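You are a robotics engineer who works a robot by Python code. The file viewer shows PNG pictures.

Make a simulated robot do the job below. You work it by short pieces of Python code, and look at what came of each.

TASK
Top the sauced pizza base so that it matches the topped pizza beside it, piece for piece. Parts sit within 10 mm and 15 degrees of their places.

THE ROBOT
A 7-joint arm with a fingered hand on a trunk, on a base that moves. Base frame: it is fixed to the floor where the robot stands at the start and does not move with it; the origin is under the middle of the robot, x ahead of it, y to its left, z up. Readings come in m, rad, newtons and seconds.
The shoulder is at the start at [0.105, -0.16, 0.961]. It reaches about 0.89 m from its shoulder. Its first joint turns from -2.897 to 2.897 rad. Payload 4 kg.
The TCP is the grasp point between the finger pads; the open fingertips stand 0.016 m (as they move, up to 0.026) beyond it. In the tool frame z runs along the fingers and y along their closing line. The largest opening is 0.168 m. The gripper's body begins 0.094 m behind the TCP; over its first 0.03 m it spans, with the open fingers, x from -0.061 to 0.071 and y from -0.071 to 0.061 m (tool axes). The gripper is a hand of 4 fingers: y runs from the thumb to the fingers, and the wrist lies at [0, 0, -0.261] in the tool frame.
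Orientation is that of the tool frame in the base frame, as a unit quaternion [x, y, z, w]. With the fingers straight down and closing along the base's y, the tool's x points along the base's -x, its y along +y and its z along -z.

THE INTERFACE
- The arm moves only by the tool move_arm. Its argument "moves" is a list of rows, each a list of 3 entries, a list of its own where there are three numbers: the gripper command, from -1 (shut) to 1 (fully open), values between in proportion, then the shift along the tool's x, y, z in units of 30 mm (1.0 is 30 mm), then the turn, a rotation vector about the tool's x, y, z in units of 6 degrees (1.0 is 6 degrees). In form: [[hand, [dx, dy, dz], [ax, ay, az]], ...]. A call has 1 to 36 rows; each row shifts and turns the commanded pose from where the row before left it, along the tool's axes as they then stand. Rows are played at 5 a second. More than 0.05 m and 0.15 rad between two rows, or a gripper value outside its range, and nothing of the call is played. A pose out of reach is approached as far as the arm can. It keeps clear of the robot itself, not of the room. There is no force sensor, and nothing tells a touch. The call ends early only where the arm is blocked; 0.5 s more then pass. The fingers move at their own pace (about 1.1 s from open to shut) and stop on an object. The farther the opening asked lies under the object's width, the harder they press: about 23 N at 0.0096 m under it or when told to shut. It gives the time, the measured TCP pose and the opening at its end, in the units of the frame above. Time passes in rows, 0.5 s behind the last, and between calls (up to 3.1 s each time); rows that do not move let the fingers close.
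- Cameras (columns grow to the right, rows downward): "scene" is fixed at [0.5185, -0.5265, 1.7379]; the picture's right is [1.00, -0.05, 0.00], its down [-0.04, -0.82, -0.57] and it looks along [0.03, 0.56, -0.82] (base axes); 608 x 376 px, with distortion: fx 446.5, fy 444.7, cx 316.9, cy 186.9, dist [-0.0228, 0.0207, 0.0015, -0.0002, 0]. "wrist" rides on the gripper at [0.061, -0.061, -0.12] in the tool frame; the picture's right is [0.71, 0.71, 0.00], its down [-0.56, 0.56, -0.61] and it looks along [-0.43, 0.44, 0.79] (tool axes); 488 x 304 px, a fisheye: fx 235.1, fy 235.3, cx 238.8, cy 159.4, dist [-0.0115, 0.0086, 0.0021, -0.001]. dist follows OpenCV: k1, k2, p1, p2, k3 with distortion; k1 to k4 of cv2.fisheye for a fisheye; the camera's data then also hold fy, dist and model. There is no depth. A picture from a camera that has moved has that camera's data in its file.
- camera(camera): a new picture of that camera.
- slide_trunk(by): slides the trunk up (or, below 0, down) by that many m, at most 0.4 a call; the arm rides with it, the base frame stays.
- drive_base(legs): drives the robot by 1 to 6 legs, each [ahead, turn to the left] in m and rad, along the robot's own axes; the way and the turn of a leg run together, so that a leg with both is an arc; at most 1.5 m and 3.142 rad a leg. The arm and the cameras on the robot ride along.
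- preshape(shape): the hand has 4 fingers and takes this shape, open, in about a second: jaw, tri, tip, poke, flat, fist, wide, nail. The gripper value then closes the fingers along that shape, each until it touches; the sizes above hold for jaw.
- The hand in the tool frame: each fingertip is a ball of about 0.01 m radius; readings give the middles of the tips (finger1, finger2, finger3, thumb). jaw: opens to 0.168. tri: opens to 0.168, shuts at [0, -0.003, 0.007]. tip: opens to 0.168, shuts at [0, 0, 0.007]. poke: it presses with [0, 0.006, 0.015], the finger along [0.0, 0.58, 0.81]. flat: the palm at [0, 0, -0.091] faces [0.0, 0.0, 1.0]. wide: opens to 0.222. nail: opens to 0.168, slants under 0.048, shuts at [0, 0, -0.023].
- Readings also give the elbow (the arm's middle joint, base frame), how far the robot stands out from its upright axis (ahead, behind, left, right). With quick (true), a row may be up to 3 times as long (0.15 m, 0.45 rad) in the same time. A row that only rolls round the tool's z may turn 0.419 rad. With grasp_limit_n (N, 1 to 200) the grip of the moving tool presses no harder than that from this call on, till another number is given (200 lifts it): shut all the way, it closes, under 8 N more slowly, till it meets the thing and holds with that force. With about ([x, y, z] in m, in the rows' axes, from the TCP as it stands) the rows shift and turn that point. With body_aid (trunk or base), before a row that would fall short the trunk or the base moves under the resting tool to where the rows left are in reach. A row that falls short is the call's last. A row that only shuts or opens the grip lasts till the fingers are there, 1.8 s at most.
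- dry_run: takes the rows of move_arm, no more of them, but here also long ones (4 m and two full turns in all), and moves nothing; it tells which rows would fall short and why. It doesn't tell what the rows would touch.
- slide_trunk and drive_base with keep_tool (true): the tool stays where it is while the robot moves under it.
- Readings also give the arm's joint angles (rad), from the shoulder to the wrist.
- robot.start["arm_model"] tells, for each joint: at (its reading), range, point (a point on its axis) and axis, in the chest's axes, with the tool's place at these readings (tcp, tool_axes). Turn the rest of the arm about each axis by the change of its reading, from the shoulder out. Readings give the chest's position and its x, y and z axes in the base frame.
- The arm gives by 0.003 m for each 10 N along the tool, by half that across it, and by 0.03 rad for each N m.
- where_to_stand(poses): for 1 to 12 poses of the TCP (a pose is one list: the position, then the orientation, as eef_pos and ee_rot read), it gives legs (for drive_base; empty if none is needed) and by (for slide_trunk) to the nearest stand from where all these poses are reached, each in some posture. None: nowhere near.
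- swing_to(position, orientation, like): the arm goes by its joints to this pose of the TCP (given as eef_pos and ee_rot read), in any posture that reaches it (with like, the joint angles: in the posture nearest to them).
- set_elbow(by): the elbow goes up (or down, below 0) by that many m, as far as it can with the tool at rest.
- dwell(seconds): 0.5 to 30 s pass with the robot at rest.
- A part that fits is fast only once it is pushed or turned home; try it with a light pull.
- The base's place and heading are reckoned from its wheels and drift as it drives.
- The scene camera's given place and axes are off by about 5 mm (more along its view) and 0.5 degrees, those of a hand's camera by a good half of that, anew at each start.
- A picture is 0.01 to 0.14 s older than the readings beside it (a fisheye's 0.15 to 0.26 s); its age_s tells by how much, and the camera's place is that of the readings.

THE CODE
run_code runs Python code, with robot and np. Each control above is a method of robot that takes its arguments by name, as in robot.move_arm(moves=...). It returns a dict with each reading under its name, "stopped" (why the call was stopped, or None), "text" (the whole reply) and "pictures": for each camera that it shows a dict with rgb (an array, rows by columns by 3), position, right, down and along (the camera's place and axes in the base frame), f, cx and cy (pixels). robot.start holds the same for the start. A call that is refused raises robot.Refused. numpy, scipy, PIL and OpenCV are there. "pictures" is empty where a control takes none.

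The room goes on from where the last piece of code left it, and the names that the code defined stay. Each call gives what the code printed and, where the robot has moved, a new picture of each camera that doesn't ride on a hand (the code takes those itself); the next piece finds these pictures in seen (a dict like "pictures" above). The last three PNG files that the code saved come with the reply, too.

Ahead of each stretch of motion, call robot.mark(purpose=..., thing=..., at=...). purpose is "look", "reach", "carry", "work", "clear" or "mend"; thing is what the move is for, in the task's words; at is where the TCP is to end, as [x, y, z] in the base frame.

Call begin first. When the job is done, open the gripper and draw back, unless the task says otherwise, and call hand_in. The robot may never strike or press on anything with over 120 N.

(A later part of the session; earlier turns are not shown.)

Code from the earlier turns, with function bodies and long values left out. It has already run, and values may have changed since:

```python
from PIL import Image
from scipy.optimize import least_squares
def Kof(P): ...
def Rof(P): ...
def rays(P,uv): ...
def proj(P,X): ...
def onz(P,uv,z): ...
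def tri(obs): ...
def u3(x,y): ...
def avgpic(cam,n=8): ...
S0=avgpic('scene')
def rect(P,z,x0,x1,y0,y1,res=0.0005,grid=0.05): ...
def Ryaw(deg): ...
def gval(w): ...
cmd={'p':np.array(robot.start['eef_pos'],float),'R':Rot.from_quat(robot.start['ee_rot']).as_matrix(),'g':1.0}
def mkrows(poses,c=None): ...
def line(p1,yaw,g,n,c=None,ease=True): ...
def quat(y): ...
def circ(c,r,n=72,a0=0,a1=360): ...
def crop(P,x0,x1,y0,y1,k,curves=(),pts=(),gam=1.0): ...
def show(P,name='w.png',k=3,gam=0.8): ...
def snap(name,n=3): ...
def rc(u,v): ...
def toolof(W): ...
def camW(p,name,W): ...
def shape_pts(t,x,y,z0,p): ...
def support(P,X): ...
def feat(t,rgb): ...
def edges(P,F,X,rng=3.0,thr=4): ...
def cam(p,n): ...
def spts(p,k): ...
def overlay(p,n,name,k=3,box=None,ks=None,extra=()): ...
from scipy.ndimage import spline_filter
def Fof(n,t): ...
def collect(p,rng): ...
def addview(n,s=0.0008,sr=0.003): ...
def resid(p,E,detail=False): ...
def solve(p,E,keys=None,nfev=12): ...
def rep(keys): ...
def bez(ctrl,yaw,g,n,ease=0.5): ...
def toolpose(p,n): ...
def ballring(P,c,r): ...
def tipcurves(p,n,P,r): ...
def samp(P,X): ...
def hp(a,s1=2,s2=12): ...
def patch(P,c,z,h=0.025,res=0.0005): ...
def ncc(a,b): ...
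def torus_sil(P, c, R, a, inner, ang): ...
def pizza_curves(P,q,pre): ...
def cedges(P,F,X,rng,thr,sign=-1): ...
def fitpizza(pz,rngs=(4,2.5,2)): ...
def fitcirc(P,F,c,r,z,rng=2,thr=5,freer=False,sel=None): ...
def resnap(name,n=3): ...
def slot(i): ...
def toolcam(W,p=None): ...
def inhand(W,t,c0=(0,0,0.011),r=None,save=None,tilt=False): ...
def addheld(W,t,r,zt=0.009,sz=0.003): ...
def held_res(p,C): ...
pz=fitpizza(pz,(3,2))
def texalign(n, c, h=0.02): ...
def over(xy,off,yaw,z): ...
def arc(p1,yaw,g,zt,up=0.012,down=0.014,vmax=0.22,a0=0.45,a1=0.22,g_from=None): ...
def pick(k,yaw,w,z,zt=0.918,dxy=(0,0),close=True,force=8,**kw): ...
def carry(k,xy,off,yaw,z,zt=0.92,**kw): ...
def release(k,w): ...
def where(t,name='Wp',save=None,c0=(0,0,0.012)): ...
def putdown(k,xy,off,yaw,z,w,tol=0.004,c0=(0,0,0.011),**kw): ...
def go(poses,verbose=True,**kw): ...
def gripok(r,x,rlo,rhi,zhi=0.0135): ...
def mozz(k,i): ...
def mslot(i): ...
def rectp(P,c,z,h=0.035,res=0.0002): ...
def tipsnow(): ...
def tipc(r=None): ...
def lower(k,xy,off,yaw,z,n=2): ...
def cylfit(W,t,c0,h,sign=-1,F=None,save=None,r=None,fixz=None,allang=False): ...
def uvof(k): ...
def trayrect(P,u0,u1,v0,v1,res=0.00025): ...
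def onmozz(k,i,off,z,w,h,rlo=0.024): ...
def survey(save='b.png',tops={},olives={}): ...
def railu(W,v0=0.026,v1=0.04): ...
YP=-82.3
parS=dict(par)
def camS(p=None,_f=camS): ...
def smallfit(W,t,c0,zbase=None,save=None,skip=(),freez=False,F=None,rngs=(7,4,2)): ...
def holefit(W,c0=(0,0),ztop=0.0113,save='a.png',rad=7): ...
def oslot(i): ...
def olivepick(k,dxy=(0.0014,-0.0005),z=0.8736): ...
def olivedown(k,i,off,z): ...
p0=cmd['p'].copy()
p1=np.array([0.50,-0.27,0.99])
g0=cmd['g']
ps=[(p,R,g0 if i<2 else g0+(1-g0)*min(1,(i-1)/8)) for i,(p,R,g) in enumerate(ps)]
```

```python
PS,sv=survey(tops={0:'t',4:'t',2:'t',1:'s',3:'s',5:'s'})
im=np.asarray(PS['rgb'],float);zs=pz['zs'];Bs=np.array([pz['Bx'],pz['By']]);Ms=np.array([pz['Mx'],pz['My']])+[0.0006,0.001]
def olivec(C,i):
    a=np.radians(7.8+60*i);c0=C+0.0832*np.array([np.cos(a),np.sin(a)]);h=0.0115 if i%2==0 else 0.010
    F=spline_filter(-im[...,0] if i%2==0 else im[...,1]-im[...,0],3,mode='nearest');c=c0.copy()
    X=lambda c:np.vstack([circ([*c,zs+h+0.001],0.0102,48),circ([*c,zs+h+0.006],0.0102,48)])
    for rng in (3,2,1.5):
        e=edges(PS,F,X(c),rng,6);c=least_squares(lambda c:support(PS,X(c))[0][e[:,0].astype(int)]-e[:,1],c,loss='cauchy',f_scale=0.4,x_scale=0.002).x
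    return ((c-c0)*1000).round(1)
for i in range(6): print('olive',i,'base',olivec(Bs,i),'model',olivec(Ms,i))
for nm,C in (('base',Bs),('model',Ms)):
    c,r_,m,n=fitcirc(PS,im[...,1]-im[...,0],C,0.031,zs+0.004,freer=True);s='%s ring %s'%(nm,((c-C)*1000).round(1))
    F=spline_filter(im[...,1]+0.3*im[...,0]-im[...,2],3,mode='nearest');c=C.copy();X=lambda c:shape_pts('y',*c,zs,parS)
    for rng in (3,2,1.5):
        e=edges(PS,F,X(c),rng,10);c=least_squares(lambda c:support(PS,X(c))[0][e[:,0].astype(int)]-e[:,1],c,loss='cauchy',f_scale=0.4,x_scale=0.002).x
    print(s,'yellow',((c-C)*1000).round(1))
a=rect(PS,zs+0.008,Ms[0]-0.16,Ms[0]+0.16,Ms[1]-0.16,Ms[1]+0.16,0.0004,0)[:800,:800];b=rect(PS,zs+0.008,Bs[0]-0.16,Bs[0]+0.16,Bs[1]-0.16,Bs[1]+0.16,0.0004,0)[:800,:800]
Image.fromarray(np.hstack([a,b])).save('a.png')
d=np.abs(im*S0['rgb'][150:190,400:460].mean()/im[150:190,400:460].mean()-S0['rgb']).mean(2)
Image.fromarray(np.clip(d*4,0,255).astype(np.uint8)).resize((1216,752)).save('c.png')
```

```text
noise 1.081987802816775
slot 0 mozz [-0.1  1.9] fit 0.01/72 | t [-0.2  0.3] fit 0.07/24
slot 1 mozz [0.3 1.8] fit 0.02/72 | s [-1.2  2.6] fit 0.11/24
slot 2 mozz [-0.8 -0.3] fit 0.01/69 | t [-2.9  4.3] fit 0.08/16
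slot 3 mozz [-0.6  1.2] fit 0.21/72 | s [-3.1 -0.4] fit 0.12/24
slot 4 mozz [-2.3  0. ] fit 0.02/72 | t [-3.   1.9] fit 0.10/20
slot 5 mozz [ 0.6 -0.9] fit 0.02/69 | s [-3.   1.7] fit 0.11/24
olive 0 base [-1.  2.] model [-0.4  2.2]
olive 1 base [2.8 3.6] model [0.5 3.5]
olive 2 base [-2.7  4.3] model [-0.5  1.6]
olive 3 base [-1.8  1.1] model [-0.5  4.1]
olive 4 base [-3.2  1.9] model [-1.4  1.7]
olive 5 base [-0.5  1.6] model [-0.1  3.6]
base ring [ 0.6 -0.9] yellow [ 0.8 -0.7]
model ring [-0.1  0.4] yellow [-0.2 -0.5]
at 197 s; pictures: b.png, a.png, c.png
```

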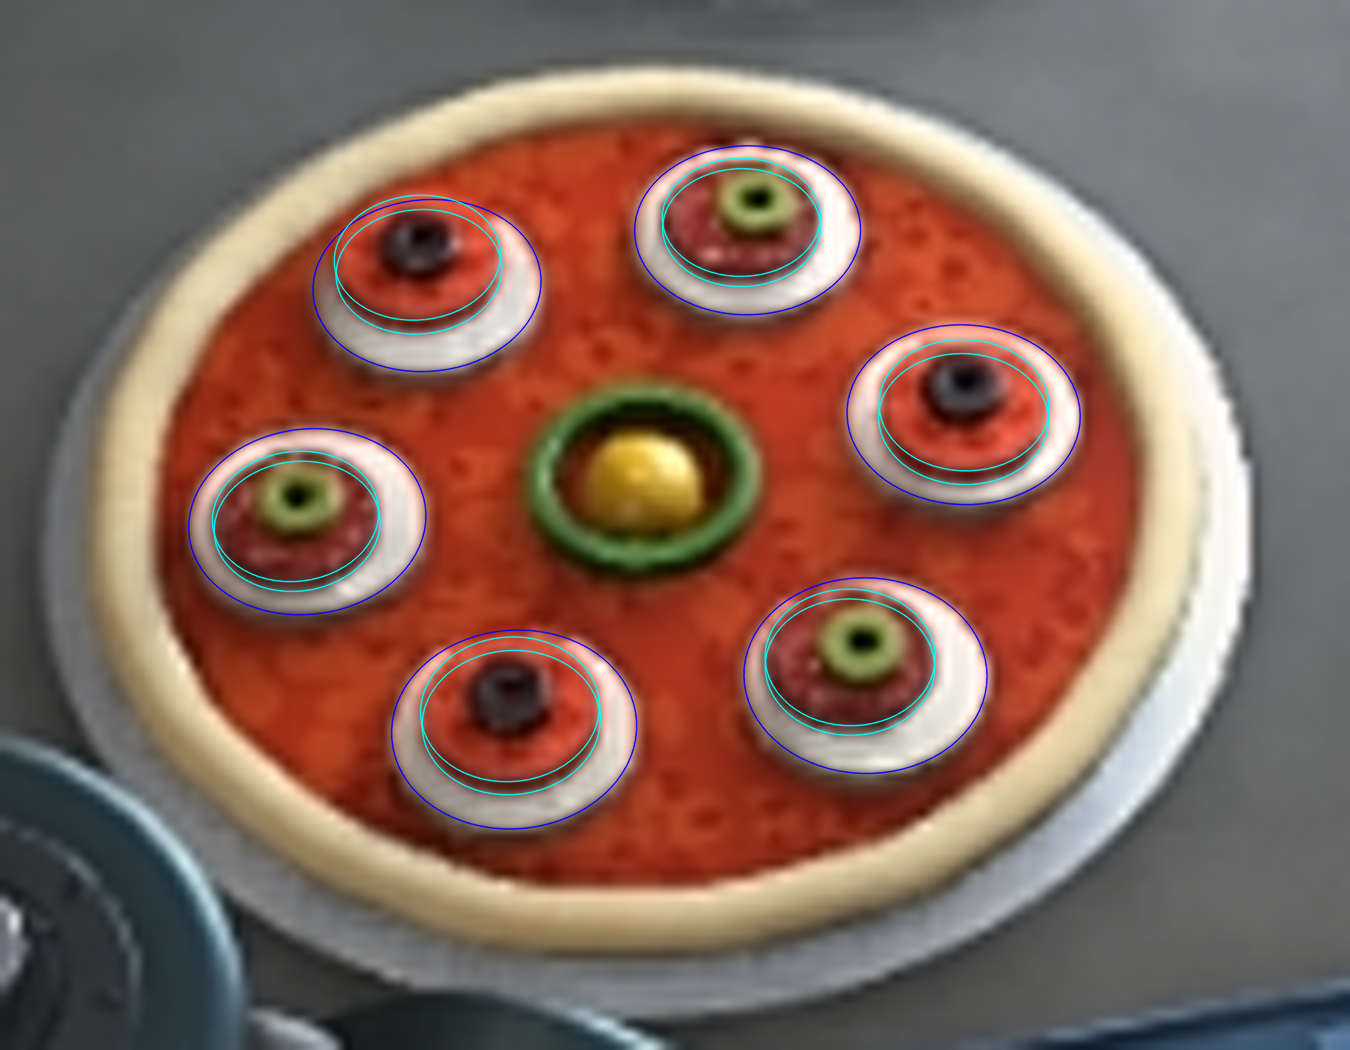

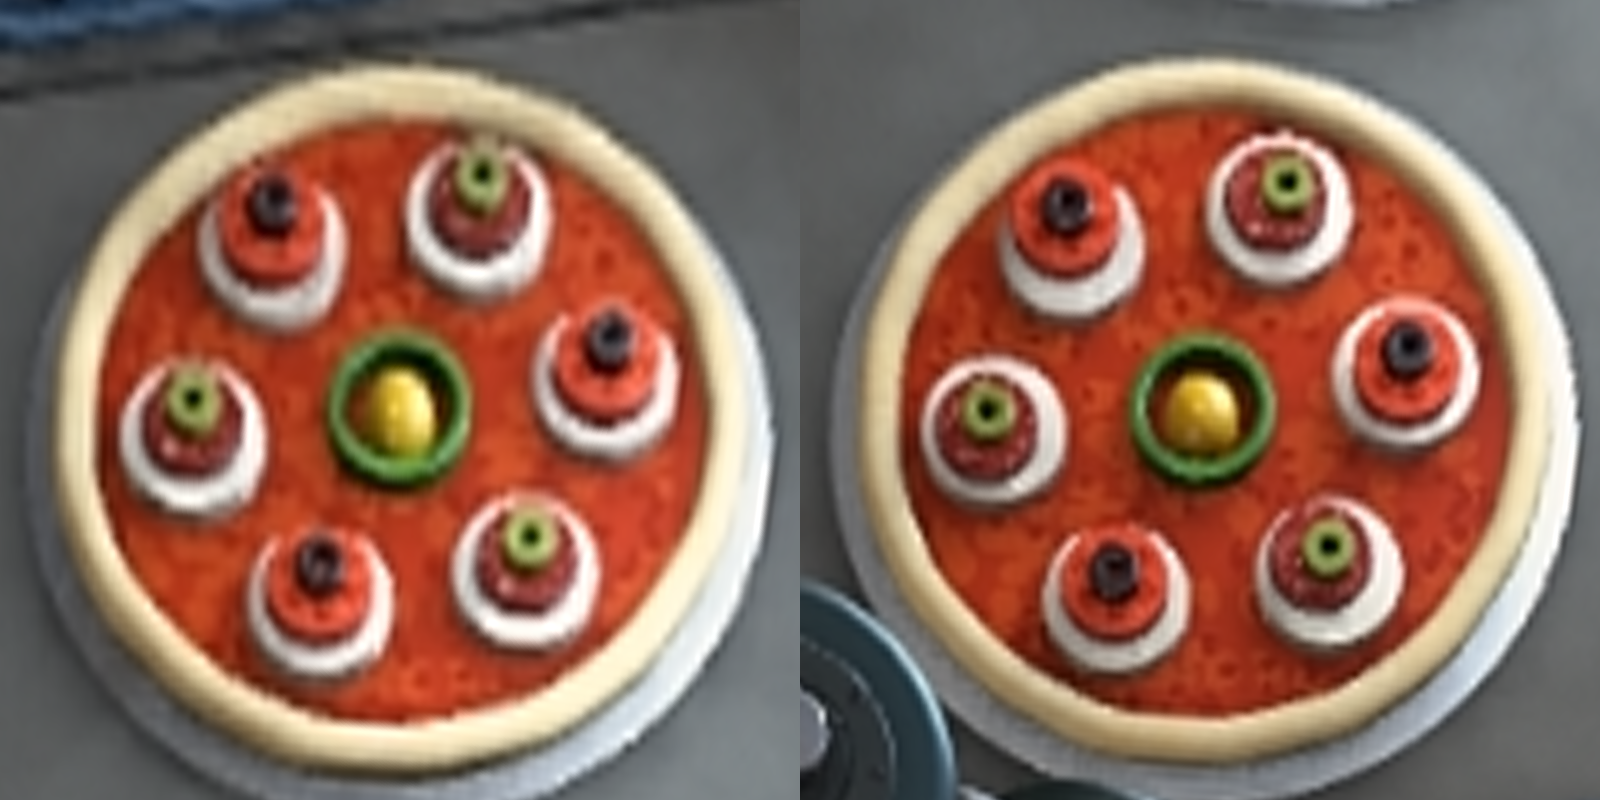

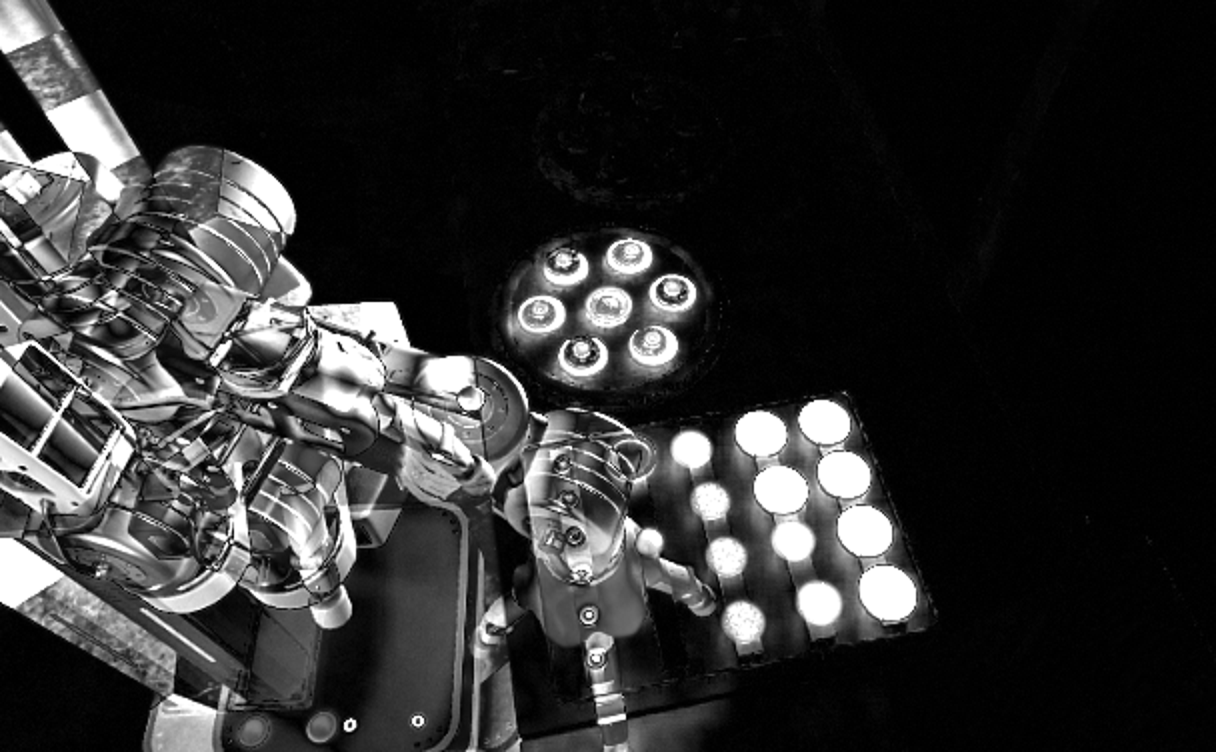

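Request:
hand_in()

```text
Handed in.
```

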